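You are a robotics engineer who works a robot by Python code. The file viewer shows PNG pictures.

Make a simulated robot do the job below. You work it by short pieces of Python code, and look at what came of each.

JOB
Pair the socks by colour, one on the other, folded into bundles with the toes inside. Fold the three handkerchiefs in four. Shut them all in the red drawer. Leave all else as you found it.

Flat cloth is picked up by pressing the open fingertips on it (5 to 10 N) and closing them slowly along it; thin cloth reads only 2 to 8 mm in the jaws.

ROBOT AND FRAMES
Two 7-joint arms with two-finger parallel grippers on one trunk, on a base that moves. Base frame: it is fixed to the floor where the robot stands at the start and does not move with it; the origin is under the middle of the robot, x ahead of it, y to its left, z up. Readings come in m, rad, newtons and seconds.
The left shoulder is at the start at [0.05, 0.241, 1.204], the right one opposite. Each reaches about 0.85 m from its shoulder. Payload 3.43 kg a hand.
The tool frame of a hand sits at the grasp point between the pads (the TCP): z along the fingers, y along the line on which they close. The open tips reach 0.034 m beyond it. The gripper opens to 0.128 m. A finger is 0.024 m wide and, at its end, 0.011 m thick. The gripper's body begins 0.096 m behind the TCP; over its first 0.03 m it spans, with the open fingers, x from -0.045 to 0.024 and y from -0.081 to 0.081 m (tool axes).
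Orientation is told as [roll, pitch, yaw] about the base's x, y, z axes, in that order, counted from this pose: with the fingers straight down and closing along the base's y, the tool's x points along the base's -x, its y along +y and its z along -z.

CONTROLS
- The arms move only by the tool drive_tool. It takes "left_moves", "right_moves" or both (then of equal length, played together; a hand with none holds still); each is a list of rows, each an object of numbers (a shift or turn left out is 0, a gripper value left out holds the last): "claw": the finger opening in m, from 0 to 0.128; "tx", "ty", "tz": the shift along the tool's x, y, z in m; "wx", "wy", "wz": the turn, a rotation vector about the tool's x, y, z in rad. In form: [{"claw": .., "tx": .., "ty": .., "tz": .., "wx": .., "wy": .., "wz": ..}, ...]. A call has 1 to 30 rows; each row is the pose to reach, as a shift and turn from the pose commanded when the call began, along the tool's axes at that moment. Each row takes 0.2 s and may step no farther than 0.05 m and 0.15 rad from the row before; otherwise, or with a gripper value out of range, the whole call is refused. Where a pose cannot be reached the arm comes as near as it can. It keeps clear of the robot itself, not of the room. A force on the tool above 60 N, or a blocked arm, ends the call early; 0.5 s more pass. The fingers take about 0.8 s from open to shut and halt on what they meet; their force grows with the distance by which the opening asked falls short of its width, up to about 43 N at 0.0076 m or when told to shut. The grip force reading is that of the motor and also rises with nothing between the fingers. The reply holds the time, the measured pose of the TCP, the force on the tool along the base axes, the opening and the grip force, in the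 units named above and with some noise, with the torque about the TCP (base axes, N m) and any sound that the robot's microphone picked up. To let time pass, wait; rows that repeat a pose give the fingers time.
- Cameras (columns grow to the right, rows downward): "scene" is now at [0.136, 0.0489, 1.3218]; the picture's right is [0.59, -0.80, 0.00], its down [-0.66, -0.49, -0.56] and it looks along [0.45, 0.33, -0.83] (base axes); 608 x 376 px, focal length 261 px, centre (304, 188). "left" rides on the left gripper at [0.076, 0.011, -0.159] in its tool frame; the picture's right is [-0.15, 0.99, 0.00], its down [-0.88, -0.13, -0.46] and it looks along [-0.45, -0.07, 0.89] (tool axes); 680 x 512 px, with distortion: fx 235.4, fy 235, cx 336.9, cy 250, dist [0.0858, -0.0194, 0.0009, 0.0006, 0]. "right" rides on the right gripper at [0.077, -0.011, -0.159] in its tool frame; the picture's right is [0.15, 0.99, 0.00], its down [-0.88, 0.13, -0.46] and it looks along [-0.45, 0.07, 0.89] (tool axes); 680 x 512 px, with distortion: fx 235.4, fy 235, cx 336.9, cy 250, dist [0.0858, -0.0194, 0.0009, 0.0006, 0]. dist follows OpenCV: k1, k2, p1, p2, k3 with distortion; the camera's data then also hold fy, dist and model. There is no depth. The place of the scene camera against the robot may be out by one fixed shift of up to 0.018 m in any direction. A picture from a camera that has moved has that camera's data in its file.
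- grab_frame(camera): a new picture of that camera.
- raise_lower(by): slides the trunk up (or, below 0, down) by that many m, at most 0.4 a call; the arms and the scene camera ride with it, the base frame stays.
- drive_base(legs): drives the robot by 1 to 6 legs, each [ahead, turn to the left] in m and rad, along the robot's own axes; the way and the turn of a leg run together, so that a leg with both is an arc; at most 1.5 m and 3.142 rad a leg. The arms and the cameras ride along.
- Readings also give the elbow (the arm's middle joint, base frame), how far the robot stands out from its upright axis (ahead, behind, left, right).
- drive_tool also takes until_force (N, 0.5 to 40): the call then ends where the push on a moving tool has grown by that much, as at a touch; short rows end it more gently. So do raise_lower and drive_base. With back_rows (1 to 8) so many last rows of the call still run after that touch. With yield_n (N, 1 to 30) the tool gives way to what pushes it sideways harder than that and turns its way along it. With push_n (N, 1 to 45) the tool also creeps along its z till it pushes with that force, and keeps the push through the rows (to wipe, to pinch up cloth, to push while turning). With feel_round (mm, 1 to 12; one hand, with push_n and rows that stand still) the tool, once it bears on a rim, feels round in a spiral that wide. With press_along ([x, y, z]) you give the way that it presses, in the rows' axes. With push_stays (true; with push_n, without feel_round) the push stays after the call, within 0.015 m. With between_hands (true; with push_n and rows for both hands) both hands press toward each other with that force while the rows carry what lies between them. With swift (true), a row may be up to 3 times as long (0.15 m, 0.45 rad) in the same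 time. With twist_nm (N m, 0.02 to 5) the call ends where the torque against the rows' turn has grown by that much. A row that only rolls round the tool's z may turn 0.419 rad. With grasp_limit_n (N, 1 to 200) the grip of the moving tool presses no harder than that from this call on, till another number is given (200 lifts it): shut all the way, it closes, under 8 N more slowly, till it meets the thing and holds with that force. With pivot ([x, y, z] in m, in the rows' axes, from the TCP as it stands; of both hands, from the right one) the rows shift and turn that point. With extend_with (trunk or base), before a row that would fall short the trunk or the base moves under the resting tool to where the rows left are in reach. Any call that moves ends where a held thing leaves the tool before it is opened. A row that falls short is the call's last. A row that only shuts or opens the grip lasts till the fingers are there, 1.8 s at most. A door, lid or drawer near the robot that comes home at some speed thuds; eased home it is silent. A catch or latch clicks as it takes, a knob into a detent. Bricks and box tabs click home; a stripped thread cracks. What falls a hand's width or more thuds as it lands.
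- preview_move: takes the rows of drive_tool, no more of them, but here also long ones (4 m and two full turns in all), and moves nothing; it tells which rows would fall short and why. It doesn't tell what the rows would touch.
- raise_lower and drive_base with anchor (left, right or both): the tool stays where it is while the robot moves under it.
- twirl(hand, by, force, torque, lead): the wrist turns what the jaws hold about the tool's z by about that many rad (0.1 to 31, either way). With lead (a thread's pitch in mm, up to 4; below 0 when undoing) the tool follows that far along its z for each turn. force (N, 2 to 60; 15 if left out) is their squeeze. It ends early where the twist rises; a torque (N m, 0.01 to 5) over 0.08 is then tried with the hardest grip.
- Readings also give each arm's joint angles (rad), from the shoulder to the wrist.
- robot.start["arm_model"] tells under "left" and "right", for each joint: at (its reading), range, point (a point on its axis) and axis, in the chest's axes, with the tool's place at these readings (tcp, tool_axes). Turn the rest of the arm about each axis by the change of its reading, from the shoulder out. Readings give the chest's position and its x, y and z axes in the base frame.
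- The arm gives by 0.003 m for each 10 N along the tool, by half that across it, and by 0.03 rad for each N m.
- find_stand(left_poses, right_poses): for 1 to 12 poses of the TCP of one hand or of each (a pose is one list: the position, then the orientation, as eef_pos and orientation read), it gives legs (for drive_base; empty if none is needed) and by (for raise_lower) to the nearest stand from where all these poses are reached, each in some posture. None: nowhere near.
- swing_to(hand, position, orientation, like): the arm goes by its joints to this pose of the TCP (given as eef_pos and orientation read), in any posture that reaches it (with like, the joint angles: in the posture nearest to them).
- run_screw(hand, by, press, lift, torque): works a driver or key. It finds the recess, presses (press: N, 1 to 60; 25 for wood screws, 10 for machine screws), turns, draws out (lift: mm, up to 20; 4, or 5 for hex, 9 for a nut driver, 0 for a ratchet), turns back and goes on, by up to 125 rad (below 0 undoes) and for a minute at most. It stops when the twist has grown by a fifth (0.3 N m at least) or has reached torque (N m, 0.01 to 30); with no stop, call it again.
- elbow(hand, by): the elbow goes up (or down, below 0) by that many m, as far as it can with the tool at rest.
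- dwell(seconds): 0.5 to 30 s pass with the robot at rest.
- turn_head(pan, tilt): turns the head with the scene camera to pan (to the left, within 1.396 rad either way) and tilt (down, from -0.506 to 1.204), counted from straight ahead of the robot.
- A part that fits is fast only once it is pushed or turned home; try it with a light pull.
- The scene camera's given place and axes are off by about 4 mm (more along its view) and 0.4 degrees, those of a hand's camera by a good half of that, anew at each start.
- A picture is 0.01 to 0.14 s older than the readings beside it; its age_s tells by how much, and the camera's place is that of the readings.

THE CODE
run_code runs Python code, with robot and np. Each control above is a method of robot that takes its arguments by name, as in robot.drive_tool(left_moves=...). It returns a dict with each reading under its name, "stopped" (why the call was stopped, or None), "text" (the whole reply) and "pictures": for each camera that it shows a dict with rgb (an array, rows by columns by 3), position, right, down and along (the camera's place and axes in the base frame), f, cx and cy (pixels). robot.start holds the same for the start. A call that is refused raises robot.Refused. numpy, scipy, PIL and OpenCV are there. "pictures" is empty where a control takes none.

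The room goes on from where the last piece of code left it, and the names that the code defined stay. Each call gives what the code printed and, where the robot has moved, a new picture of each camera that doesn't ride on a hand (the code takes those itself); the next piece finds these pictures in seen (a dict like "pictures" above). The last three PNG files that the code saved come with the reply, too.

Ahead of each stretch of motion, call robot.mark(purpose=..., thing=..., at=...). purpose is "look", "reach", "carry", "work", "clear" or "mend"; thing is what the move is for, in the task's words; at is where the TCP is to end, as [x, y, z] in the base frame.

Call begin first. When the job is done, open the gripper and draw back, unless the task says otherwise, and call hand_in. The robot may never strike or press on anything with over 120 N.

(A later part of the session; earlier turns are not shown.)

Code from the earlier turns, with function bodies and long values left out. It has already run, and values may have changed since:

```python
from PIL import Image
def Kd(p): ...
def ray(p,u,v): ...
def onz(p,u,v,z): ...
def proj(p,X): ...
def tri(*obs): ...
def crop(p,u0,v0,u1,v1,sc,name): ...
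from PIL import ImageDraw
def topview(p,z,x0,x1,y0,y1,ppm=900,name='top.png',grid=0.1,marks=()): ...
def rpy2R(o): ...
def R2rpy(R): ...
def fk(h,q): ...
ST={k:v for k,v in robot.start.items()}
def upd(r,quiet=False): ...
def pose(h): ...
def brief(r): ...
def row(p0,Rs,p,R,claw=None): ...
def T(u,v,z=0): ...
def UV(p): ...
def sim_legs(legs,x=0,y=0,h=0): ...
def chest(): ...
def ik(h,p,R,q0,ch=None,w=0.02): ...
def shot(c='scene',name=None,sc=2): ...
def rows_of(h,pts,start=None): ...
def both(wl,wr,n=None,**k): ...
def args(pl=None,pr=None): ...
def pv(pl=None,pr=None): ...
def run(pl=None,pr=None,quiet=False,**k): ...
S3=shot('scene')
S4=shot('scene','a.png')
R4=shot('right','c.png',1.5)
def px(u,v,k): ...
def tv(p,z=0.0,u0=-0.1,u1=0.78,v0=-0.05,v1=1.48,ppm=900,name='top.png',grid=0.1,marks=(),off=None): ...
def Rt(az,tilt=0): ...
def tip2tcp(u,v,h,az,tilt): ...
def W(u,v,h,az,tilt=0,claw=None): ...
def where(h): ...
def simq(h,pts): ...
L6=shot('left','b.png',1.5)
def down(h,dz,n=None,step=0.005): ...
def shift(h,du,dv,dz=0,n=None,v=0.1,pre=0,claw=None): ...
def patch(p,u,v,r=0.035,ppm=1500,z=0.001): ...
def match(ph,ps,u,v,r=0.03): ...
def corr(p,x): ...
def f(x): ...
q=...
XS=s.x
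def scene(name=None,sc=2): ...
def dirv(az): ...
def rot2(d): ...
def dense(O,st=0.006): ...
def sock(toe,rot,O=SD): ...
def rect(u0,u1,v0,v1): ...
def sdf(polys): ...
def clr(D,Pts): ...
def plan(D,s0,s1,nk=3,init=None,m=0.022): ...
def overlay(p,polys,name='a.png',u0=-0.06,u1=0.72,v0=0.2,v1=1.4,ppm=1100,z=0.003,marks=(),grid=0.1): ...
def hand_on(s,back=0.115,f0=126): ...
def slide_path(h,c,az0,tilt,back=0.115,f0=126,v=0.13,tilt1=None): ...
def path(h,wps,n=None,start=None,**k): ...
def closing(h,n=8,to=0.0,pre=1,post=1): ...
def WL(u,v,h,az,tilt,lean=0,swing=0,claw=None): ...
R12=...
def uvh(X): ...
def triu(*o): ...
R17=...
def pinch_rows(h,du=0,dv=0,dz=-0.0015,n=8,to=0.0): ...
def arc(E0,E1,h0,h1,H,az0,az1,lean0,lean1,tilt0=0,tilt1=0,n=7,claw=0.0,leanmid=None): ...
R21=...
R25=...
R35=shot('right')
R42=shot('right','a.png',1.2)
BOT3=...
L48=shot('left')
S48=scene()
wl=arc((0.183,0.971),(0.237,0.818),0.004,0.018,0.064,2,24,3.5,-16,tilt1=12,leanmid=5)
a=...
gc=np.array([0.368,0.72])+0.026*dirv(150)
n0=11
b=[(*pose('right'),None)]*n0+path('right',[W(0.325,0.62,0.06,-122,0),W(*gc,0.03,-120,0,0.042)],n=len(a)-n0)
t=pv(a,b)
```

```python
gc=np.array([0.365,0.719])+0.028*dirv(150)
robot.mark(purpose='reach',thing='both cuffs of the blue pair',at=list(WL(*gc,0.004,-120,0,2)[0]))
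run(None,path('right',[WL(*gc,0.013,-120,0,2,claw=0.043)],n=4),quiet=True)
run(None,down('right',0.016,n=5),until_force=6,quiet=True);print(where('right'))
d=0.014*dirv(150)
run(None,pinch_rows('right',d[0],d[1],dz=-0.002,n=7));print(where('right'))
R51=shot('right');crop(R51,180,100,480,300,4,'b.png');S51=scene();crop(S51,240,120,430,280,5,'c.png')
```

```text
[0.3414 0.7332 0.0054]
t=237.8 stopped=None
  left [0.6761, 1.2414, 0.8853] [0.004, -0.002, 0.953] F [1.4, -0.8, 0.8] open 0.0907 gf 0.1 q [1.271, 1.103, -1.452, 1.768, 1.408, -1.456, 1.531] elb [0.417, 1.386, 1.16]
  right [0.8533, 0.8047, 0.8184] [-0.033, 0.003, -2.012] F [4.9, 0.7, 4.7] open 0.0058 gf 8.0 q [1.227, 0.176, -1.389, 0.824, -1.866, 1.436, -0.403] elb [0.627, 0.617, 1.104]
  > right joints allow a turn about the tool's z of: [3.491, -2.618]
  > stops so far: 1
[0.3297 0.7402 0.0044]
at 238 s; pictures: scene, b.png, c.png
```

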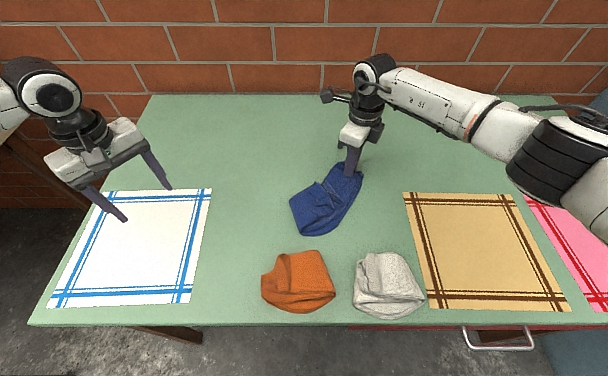

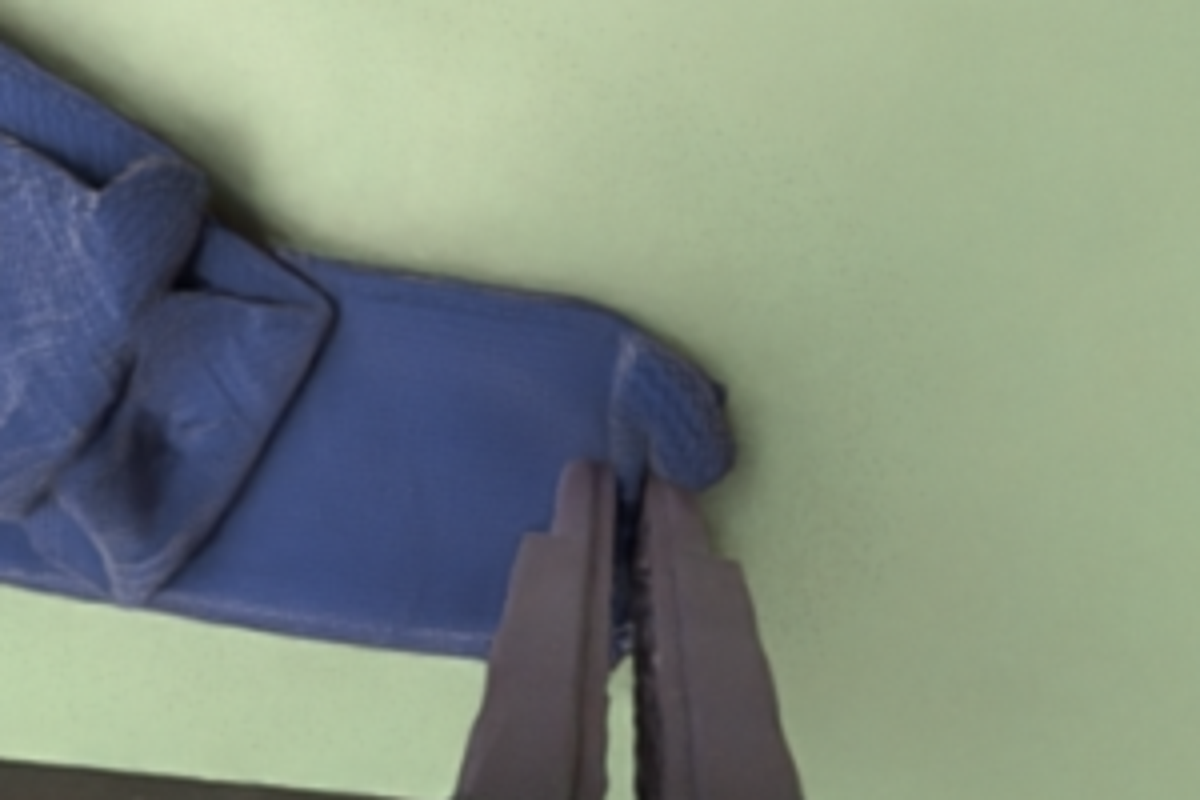

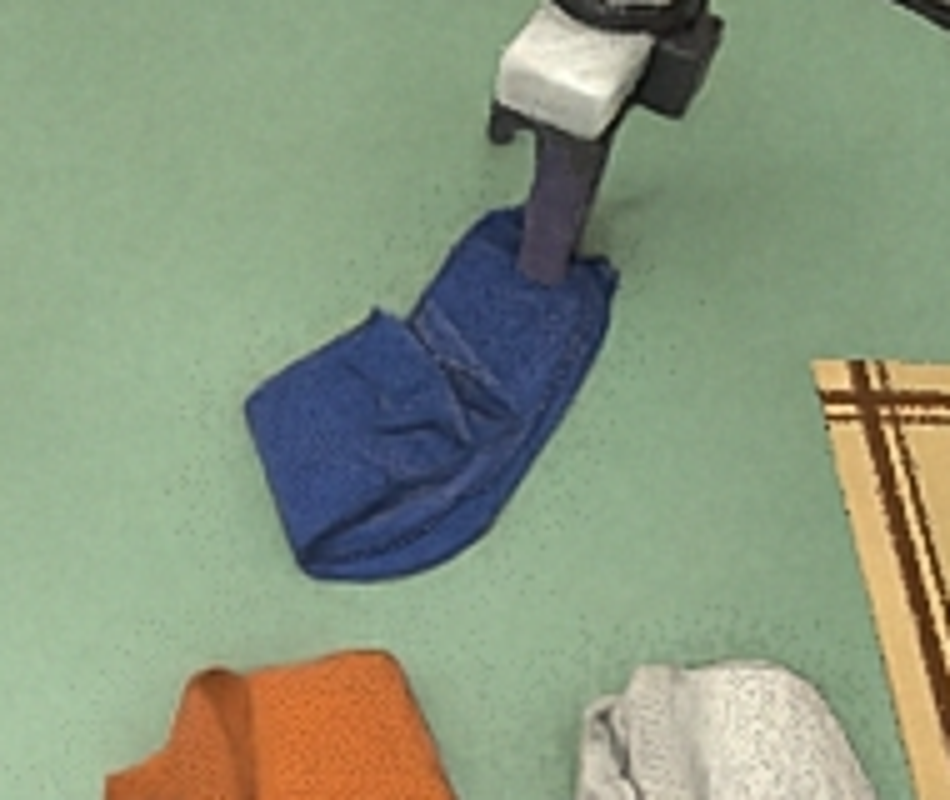

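```python
wr=arc((0.3297,0.7402),(0.21,0.863),0.004,0.024,0.072,-120,-148,2,-22,leanmid=5)
b=[(*pose('right'),0.0)]+path('right',wr,v=0.1,claw0=0)
t=pv(None,b)
if 'short' not in t:
    robot.mark(purpose='work',thing='fold the cuffs of the blue pair over the toes',at=list(wr[-1][0]))
    run(None,b);R52=shot('right');crop(R52,150,50,530,320,3,'b.png');S52=scene();crop(S52,240,130,430,290,5,'c.png')
    overlay(R52,[BOT3],name='a.png',u0=0.1,u1=0.35,v0=0.68,v1=1.0,ppm=3000,grid=0.05,z=0.015,marks=[where('right')])
```

```text
preview(16 rows): every row is in reach
t=241.4 stopped=None
  left [0.6762, 1.2414, 0.8853] [0.004, -0.002, 0.953] F [1.3, -0.7, 0.8] open 0.0907 gf 0.1 q [1.272, 1.101, -1.452, 1.768, 1.408, -1.456, 1.531] elb [0.417, 1.386, 1.16]
  right [0.7143, 0.9272, 0.8347] [0.384, -0.002, -2.501] F [3.3, 1.3, 3.6] open 0.0058 gf 8.2 q [1.218, -0.106, -1.627, 1.246, -2.157, 1.731, 0.829] elb [0.614, 0.704, 1.097]
  > right joints allow a turn about the tool's z of: [2.443, -3.84]
  > stops so far: 1
at 242 s; pictures: scene, b.png, c.png, a.png
```

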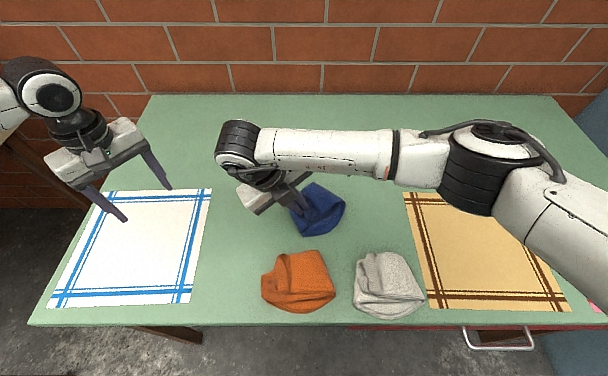

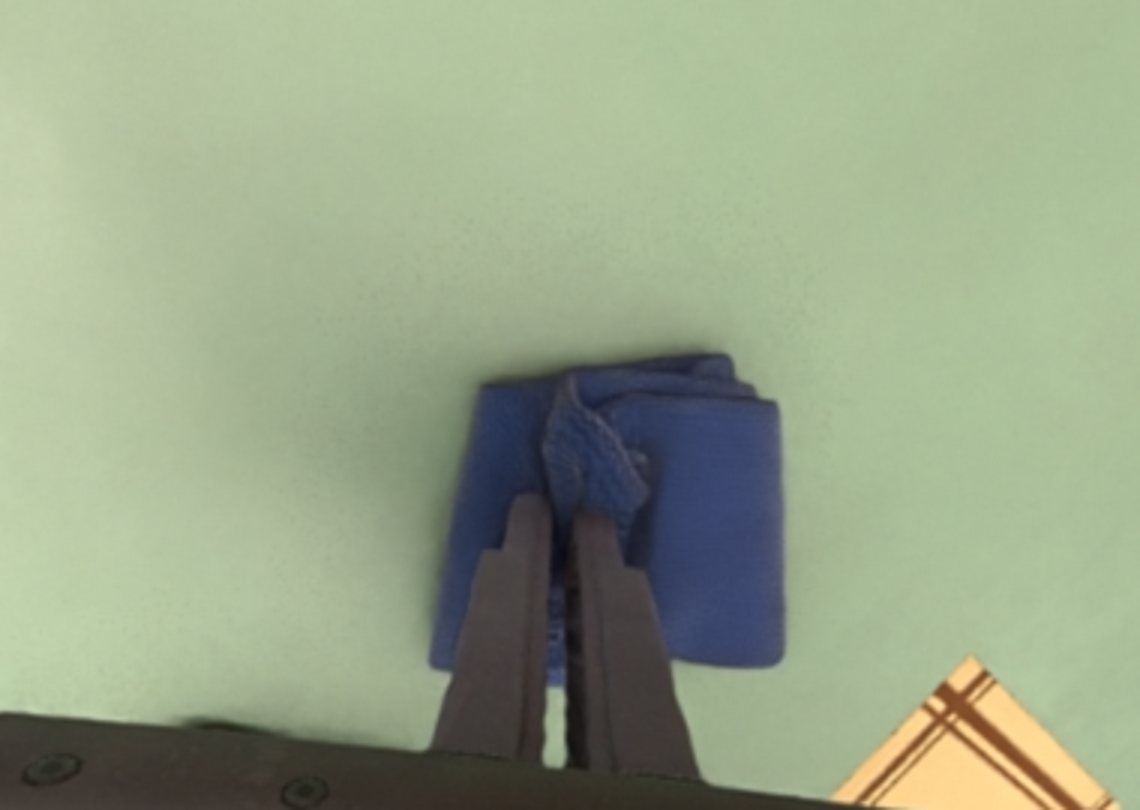

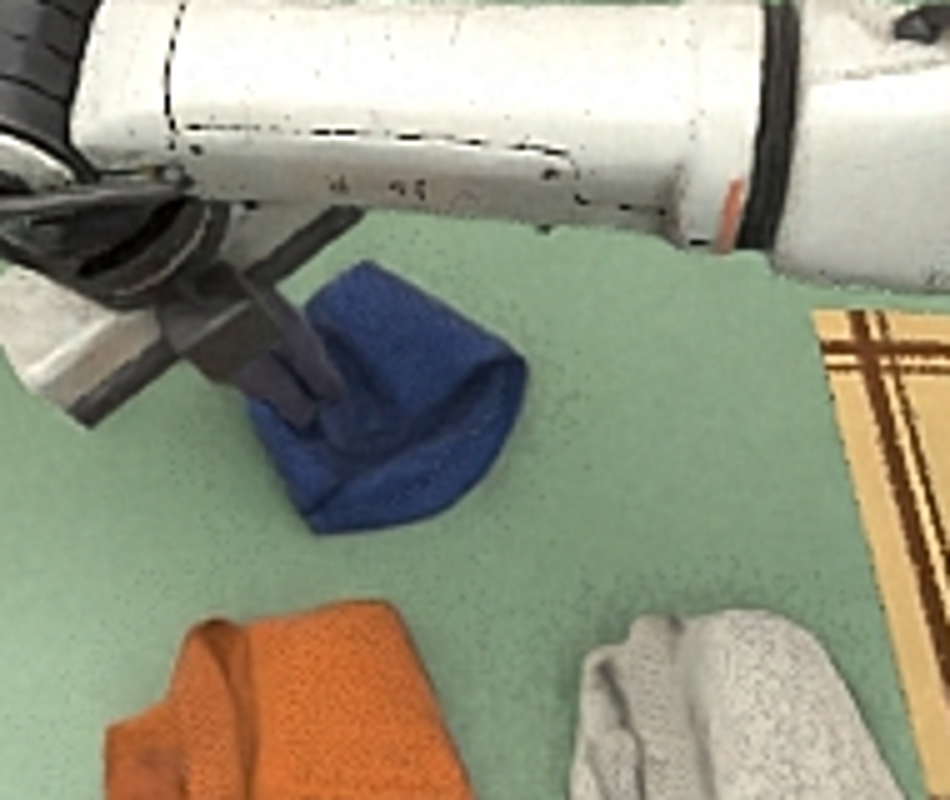

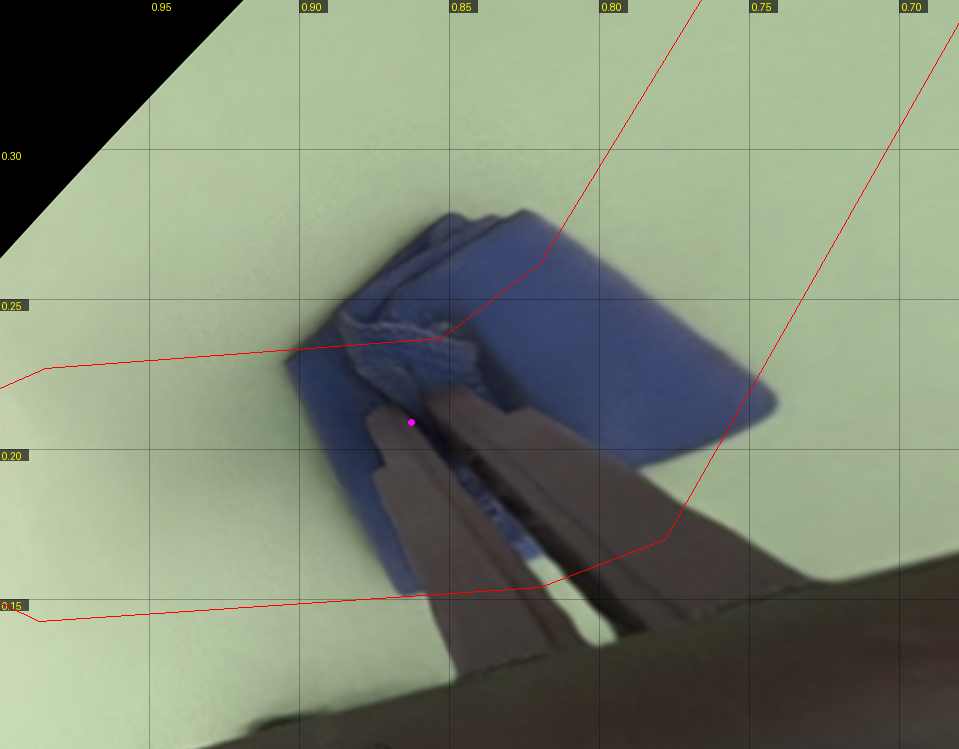

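```python
b=path('right',[WL(0.213,0.872,0.017,-148,0,-22)],n=4)
b+=path('right',[WL(0.212,0.874,0.019,-148,0,-22,claw=0.028)],n=4,ease=False,start=b[-1][:2])
b+=path('right',[WL(0.21,0.878,0.045,-148,0,-14),WL(0.22,0.835,0.05,-148,0,0,claw=0.05)],start=b[-1][:2],claw0=0.028,v=0.12)
run(None,b,quiet=True);R53=shot('right');crop(R53,150,50,530,320,3,'c.png')
def rb(x,y,z,st=None):
    X,Y,H=st or ST['robot x, y, heading'];return np.array([X+x*np.cos(H)-y*np.sin(H),Y+x*np.sin(H)+y*np.cos(H),z])
def body_overlay(p,name,sc=2):
    im=Image.fromarray(p['rgb']).resize((680*sc,512*sc),Image.BICUBIC);d=ImageDraw.Draw(im)
    for x,col in((0.05,(255,0,0)),(0.10,(0,255,0)),(0.15,(0,128,255))):
        for z in(0.6,0.75):
            uv=proj(p,np.array([rb(x,y,z) for y in np.linspace(-0.18,0.18,10)]))*sc
            uv=uv[uv[:,0]>-1000]
            if len(uv)>1: d.line([tuple(q) for q in uv],fill=col,width=1 if z<0.7 else 2)
    im.save(name)
body_overlay(R42,'a.png');body_overlay(R21,'b.png')
```

```text
at 245 s; pictures: scene, c.png, a.png, b.png
```

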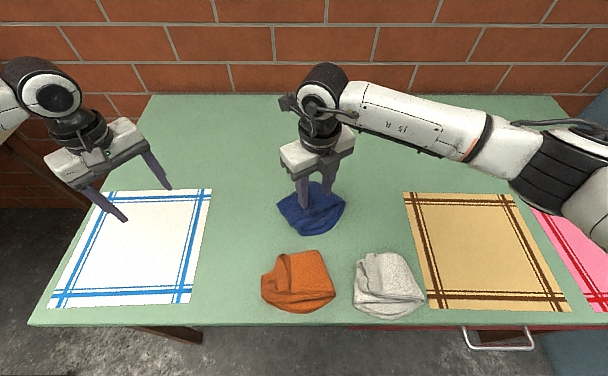

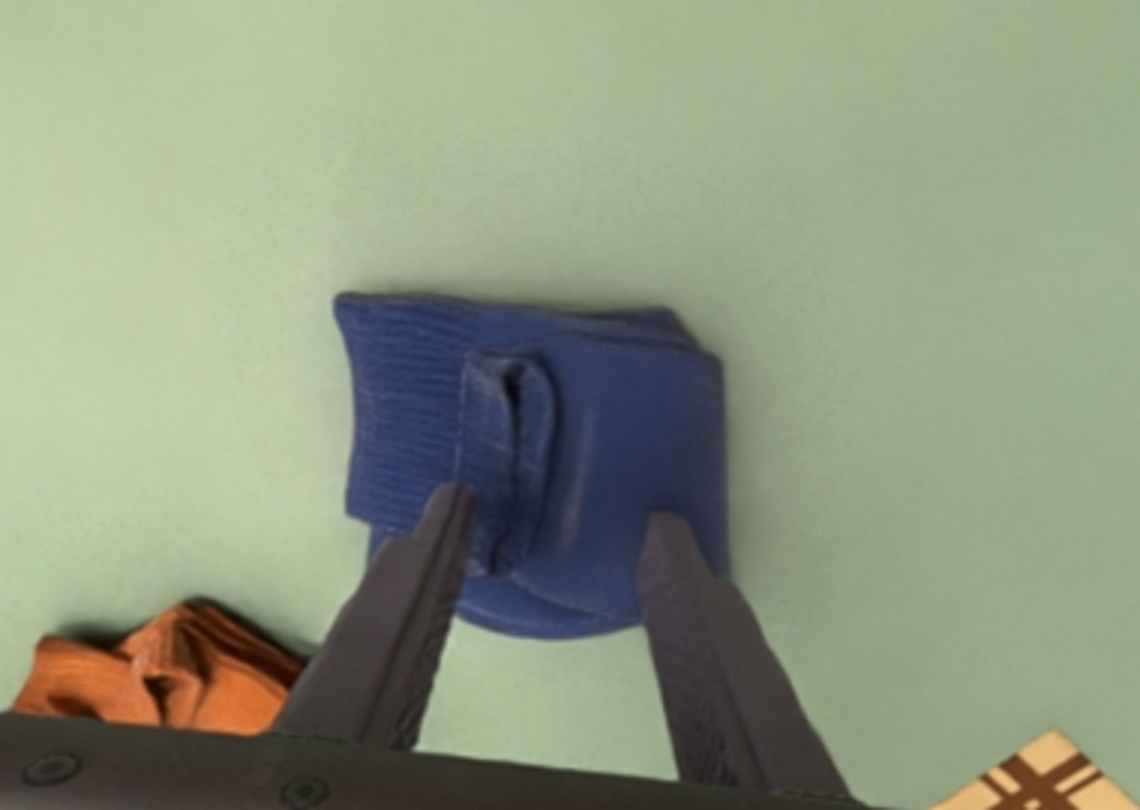

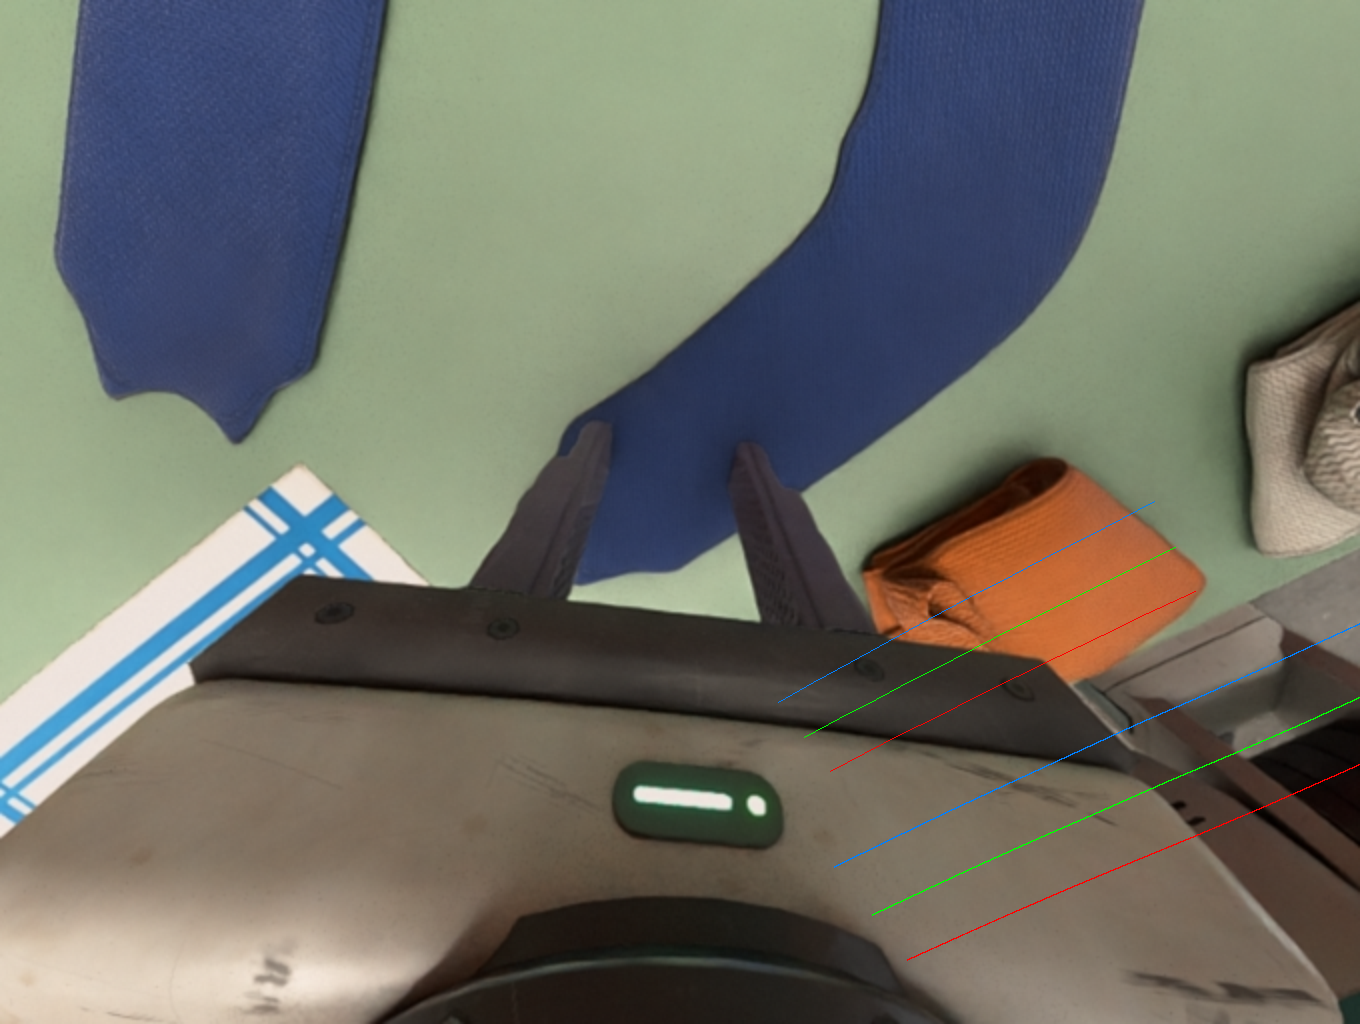

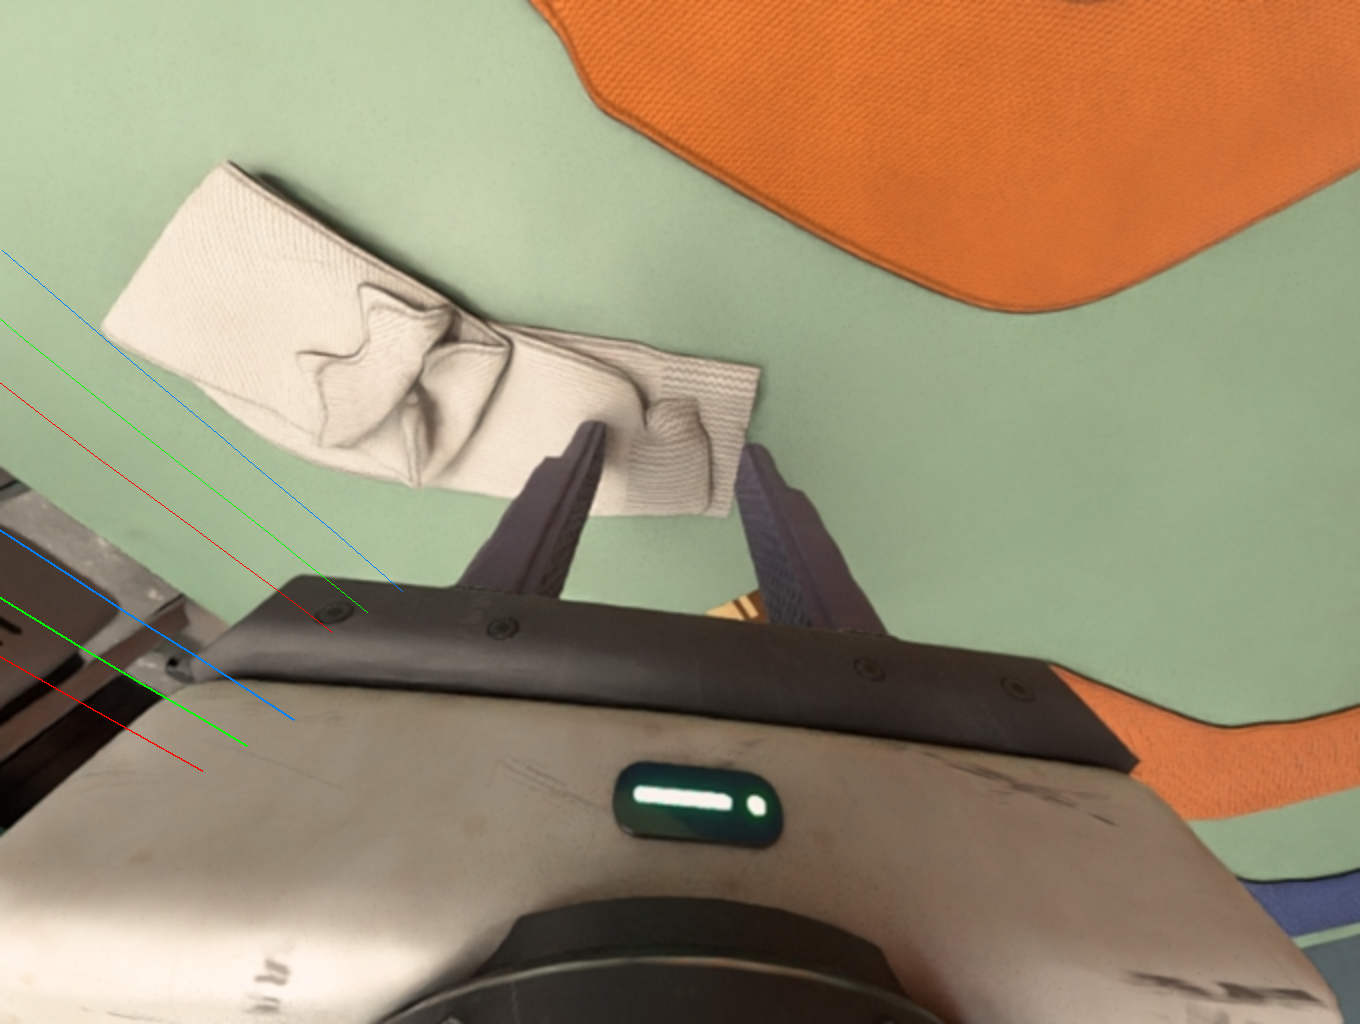

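```python
def montage(items,name,sc=3):
    ims=[]
    for p,box in items:
        im=Image.fromarray(np.clip(255*(p['rgb']/255.)**0.6,0,255).astype(np.uint8)).crop(box);ims.append(im.resize((im.width*sc,im.height*sc),Image.BICUBIC))
    Wd=sum(i.width for i in ims);H=max(i.height for i in ims);o=Image.new('RGB',(Wd,H));x=0
    for i in ims: o.paste(i,(x,0));x+=i.width
    o.save(name)
montage([(R21,(0,200,150,450)),(R17,(0,200,150,450)),(R42,(520,250,680,500))],'a.png')
montage([(R12,(0,100,150,350)),(R35,(0,200,150,450)),(L6,(520,0,680,150))],'b.png')
Image.fromarray(R25['rgb']).resize((1360,1024),Image.BICUBIC).save('c.png')
```

```text
at 245 s; pictures: a.png, b.png, c.png
```

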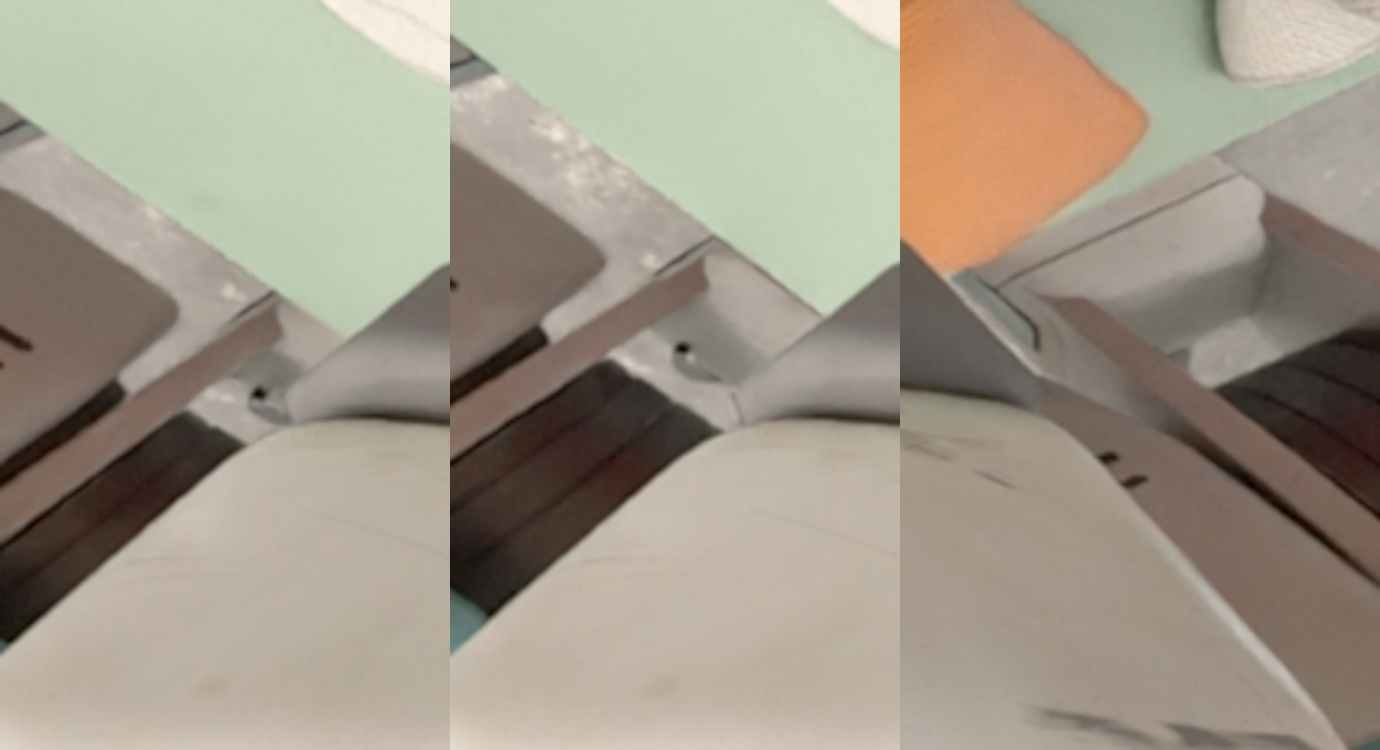

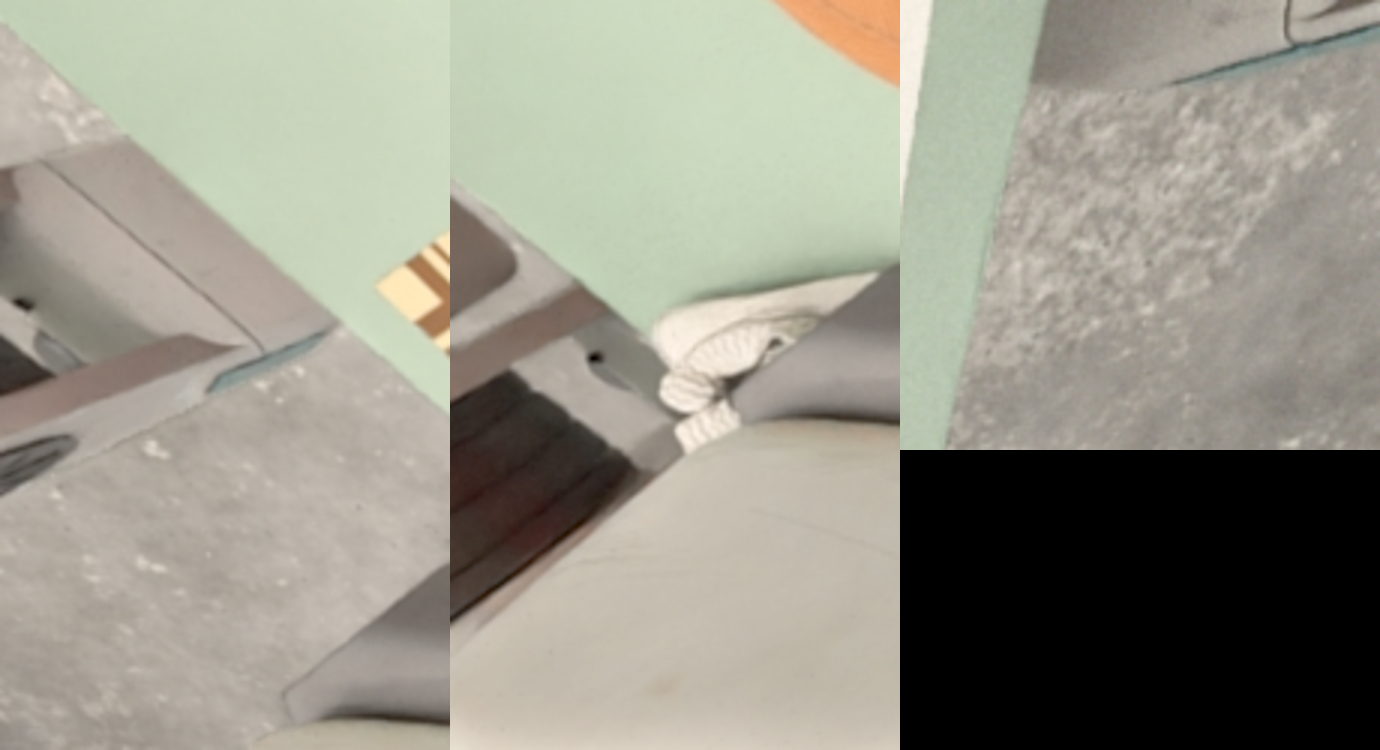

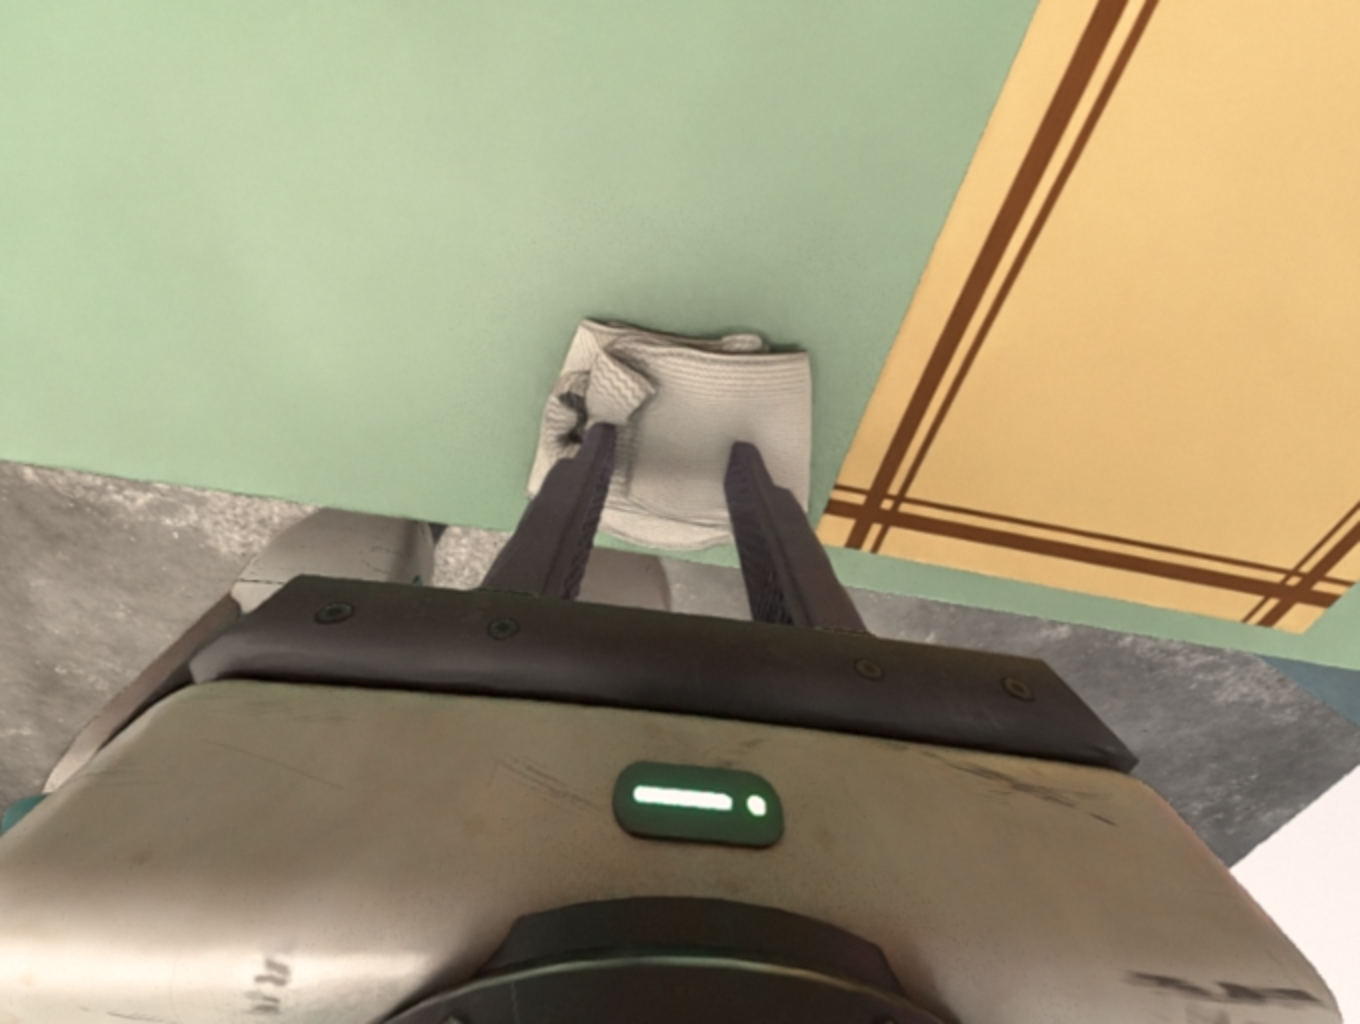

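```python
def inrobot(X):
    x,y,H=ST['robot x, y, heading'];d=X[:2]-[x,y];return np.r_[rot2(-np.degrees(H))@d,X[2]].round(3)
def trr(*o): X,e=tri(*o);return inrobot(X),e
print('thigh inner',trr((R21,91.7,303.3),(R12,5.7,157.3),(R42,568,348),(R17,85,285)))
print('thigh outer',trr((R12,80,215.7),(R42,641.7,315.7)))
print('plate corner',trr((R21,58,304),(R17,52,287),(R35,22,290)))
print('slot',trr((R21,10,315),(R42,601,409.7)))
print('handle',[triu((S4c,*a),(Rx,*b)) for S4c,a,Rx,b in[(corr(S4,XS),(457,325),R4,(114/1.5,222/1.5)),(corr(S4,XS),(451,307),R4,(133/1.5,266/1.5))]])
crop(corr(S3,XS),30,150,300,230,5,'a.png');crop(corr(S4,XS),330,280,608,350,5,'b.png');crop(R4,0,100,300,230,4,'c.png')
```

```text
thigh inner (array([ 0.045, -0.075,  0.655]), [0.0026, 0.0014, 0.0008, 0.0018])
thigh outer (array([ 0.04 , -0.187,  0.65 ]), [0.0031, 0.0031])
plate corner (array([ 0.036, -0.05 ,  0.679]), [0.0017, 0.0007, 0.0011])
slot (array([ 0.056, -0.03 ,  0.741]), [0.0054, 0.0054])
handle [(array([-0.053,  0.499, -0.116]), [0.0012, 0.0012]), (array([-0.01 ,  0.493, -0.126]), [0.0014, 0.0014])]
at 245 s; pictures: a.png, b.png, c.png
```

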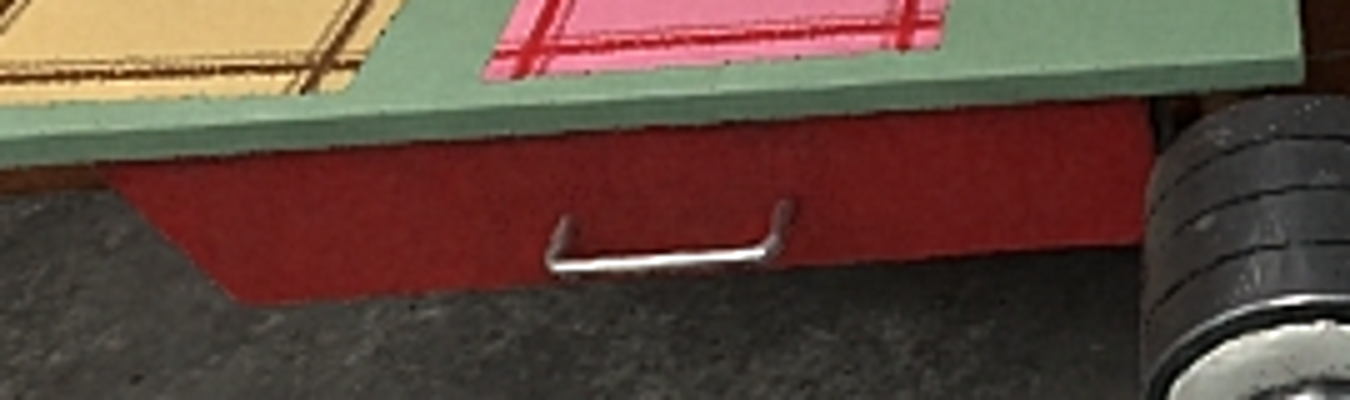

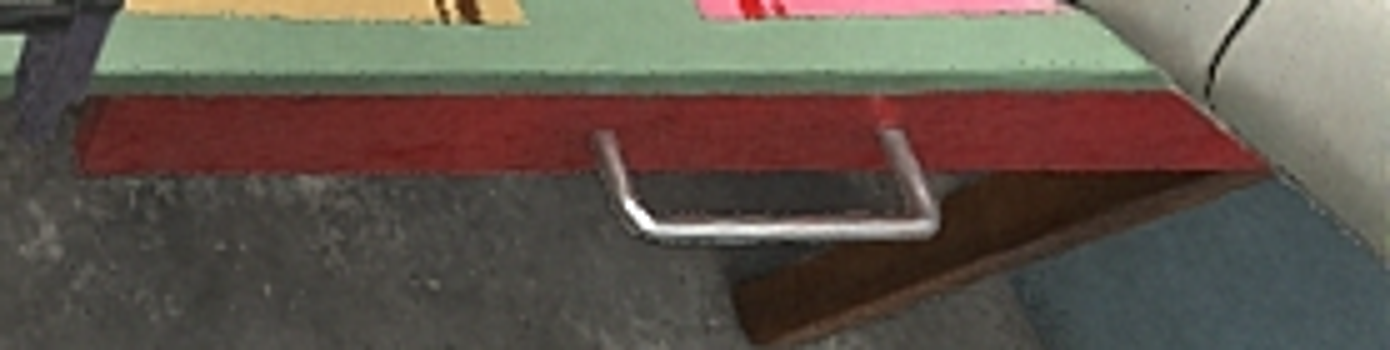

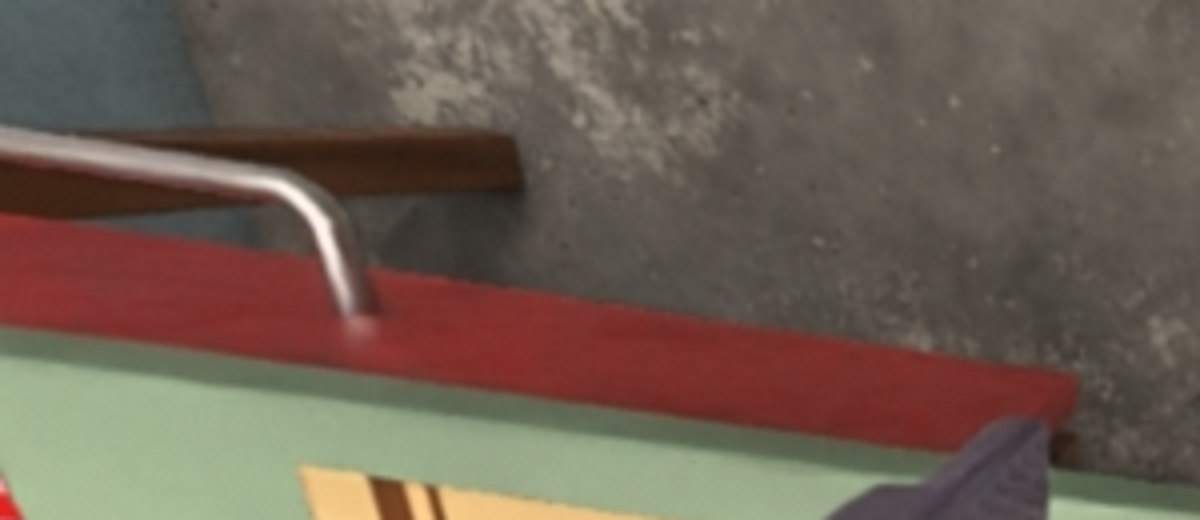

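```python
sh=-0.135
def Ws(u,v,h,az,tilt=0): return W(u,v+sh,h,az,tilt)
seq=[W(0.1,0.62,0.09,-165,-5),Ws(-0.10,0.52,0.0,-180,-25),Ws(-0.03,0.495,-0.135,-180,-25),Ws(-0.2,0.495,-0.135,-180,-25),Ws(-0.35,0.495,-0.135,-180,-15),Ws(-0.3,0.52,0.05,-180,0),
 Ws(0.045,0.695,0.015,-180,-15),Ws(-0.09,0.65,0.05,-180,-15),Ws(-0.09,0.65,-0.16,-180,-15),Ws(-0.09,0.33,-0.16,-180,-15),Ws(-0.24,0.28,-0.03,-180,0),Ws(-0.24,0.33,-0.165,-180,0),Ws(-0.24,0.66,-0.165,-180,0),Ws(-0.24,0.66,-0.03,-180,0),Ws(-0.1,0.66,0.15,-180,0),Ws(0.135,0.29,0.0,-90,0),Ws(0.135,0.8,0.0,-90,0)]
t=pv(None,seq)
q=np.array(ST['right_joint angles'])
for x in seq:
    q,e1,e2,el=ik('right',x[0],x[1],q);print(q.round(2),round(e1,4),round(e2,3),inrobot(el))
```

```text
Traceback (most recent call last):
  File "code71", line 6, in <module>
    t=pv(None,seq)
  File "code9", line 31, in pv
    t=robot.preview_move(**args(pl,pr))['text'];print('preview(%d rows):'%len(pl or pr),t);return t
      ~~~~~~~~~~~~~~~~~~^^^^^^^^^^^^^^^
Refused: row 17 goes too far
at 245 s; pictures: scene
```

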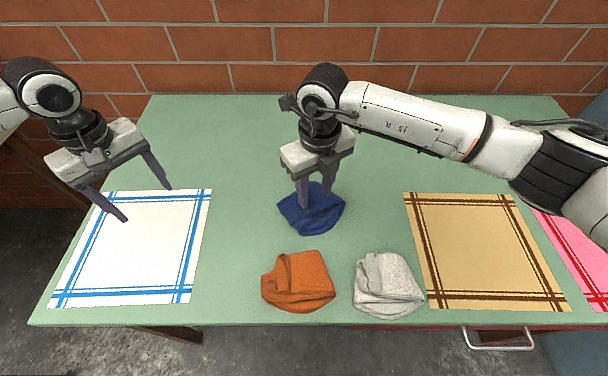

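```python
t=pv(None,seq[:10]);t=pv(None,seq[:1]+seq[7:8]+seq[10:])
q=np.array(ST['right_joint angles'])
for x in seq:
    q,e1,e2,el=ik('right',x[0],x[1],q);print(q.round(2),round(e1,4),round(e2,3),inrobot(el))
```

```text
preview(10 rows): right hand would fall short: row 2, 3, 4, 5, 6, 7, 8, 9, 10 (row 2: joint 4 at its end (1 is at the shoulder); short by 0.224 m and 0.297 rad; another posture of the arm reaches the last pose; with extend_with the robot looks for a place from which the rows are in reach)
preview(9 rows): right hand would fall short: row 2, 3, 6, 7, 8, 9 (row 2: joint 4 at its end (1 is at the shoulder); short by 0.154 m and 0.227 rad; another posture of the arm reaches the last pose; with extend_with the robot looks for a place from which the rows are in reach)
[ 1.08  1.05 -1.27  2.27 -1.9   1.57  0.92] 0.0 0.0 [ 0.201 -0.501  1.13 ]
[ 1.17  2.3  -2.27  2.32 -2.54  0.27  0.55] 0.0 0.0 [-0.136 -0.482  1.27 ]
[ 1.37  1.66 -2.57  1.85 -2.86  0.2   1.23] 0.0156 0.118 [ 0.026 -0.55   1.192]
[ 1.17  2.01 -2.57  1.92 -2.86  0.    0.92] 0.0412 0.203 [-0.072 -0.526  1.237]
[ 0.2   1.32 -2.54  1.68 -1.22 -1.09 -0.27] 0.0001 0.001 [ 0.048 -0.538  1.116]
[-0.15  2.21 -1.92  2.39 -1.33 -0.44 -0.48] 0.0 0.0 [ 0.066 -0.501  1.373]
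[-0.99  2.57  0.01  2.46  0.31 -0.65 -0.79] 0.0001 0.001 [ 0.277 -0.41   1.33 ]
[-0.31  2.15 -1.    2.51 -0.34 -0.28 -0.95] 0.0393 0.199 [ 0.106 -0.51   1.349]
[-0.16  1.28 -1.21  2.1  -0.11 -0.8  -1.59] 0.0 0.0 [ 0.037 -0.532  1.098]
[-0.28  1.49 -1.09  1.22  0.23  0.29 -1.82] 0.0 0.0 [ 0.044 -0.548  1.161]
[-0.25  1.85 -1.55  1.37  0.48  0.53 -1.98] 0.0 0.0 [ 0.064 -0.544  1.27 ]
[-0.18  1.51 -1.51  1.23  0.42  0.3  -1.97] 0.0 0.0 [ 0.041 -0.549  1.166]
[-0.3   1.27 -1.37  2.13 -0.14 -0.85 -1.53] 0.0 0.0 [ 0.019 -0.531  1.099]
[-0.23  1.66 -1.57  2.51 -0.34 -0.84 -1.34] 0.0163 0.05 [ 0.049 -0.551  1.211]
[-0.09  2.57 -0.58  2.51 -0.77  0.61  0.08] 0.0411 0.239 [ 0.088 -0.419  1.456]
[-1.15  2.05  0.    1.   -0.51  0.78 -2.26] 0.0148 0.065 [ 0.187 -0.516  1.245]
[-1.15  2.57  0.53  2.05 -1.6   0.62 -0.26] 0.0266 0.091 [ 0.297 -0.402  1.297]
at 245 s; pictures: scene
```

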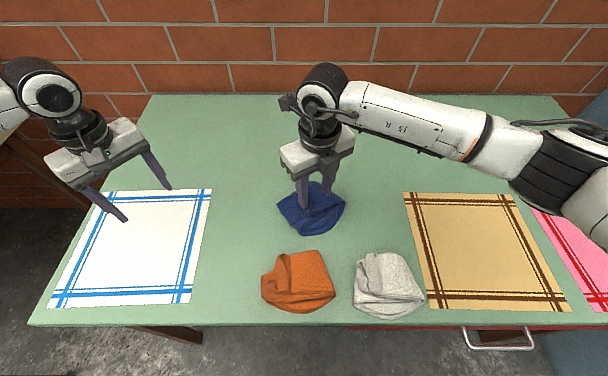

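```python
du_=0.082
def Ws(u,v,h,az,tilt=0,lean=0): return WL(u+du_,v,h,az,tilt,lean)
def simseq(seq,h='right'):
    q=np.array(ST[h+'_joint angles']);st=pose(h)
    for x in seq:
        for y in path(h,[x],start=st,ease=False,v=0.24):
            q,e1,e2,el=ik(h,y[0],y[1],q)
        st=x[:2];print(q.round(2),round(e1,4),round(e2,3),inrobot(el))
seq=[Ws(0.03,0.55,0.08,-165,-5),Ws(-0.07,0.38,0.02,-180,-20),Ws(-0.07,0.365,-0.07,-180,-25),Ws(-0.03,0.365,-0.135,-180,-25),Ws(-0.14,0.365,-0.135,-180,-15),Ws(-0.255,0.365,-0.135,-180,-5),Ws(-0.255,0.365,-0.0,-180,0),Ws(-0.05,0.45,0.06,-180,0),Ws(0.045,0.695,0.06,-180,0),
 Ws(0.045,0.695,0.015,-180,0),Ws(-0.02,0.5,0.07,-180,0),Ws(-0.14,0.22,0.0,-180,0),Ws(-0.155,0.2,-0.15,-180,0),Ws(-0.155,0.5,-0.15,-180,0),Ws(-0.13,0.45,0.03,-180,0)]
t=pv(None,seq);simseq(seq)
```

```text
preview(15 rows): every row is in reach
[ 1.03  1.25 -1.24  2.19 -1.87  1.45  0.67] 0.0 0.0 [ 0.15  -0.529  1.15 ]
[ 0.83  1.95 -1.65  2.25 -2.2   0.51  0.67] 0.0 0.0 [-0.025 -0.536  1.269]
[ 1.2   1.76 -2.26  2.01 -2.86  0.32  1.19] 0.0001 0.0 [ 1.000e-03 -5.480e-01  1.209e+00]
[-0.27  1.43 -0.78  1.76 -2.86  0.3   1.21] 0.0004 0.005 [ 0.046 -0.546  1.147]
[-1.15  1.5  -0.08  1.87 -2.86  0.34  1.24] 0.0069 0.016 [ 0.034 -0.55   1.177]
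[ 1.15  1.72 -2.57  1.95 -2.86  0.31  1.18] 0.0016 0.012 [ 0.007 -0.549  1.204]
[ 0.55  2.13 -1.8   2.3  -2.11  0.42  0.46] 0.0 0.0 [-0.034 -0.514  1.329]
[ 0.77  1.66 -1.18  2.26 -1.78  1.22  0.66] 0.0 0.0 [ 0.045 -0.551  1.218]
[ 1.    0.71 -1.23  2.04 -1.98  1.71  1.24] 0.0 0.0 [ 0.26  -0.428  1.076]
[ 0.93  0.7  -1.29  1.98 -2.07  1.62  1.2 ] 0.0 0.0 [ 0.251 -0.427  1.06 ]
[ 0.88  1.46 -1.17  2.26 -1.81  1.4   0.81] 0.0 0.0 [ 0.093 -0.547  1.177]
[ 0.8   1.89 -1.61  1.67 -1.36  0.79 -0.31] 0.0 0.0 [-0.01  -0.541  1.259]
[ 0.63  1.49 -1.84  1.22 -0.95  0.45 -0.64] 0.0 0.0 [ 0.07  -0.548  1.165]
[ 0.59  1.31 -1.78  2.07 -2.6   0.8   1.24] 0.0 0.0 [ 0.098 -0.536  1.121]
[ 0.81  1.84 -1.51  2.43 -1.99  1.    0.72] 0.0 0.0 [ 1.00e-03 -5.45e-01  1.25e+00]
at 245 s; pictures: scene
```

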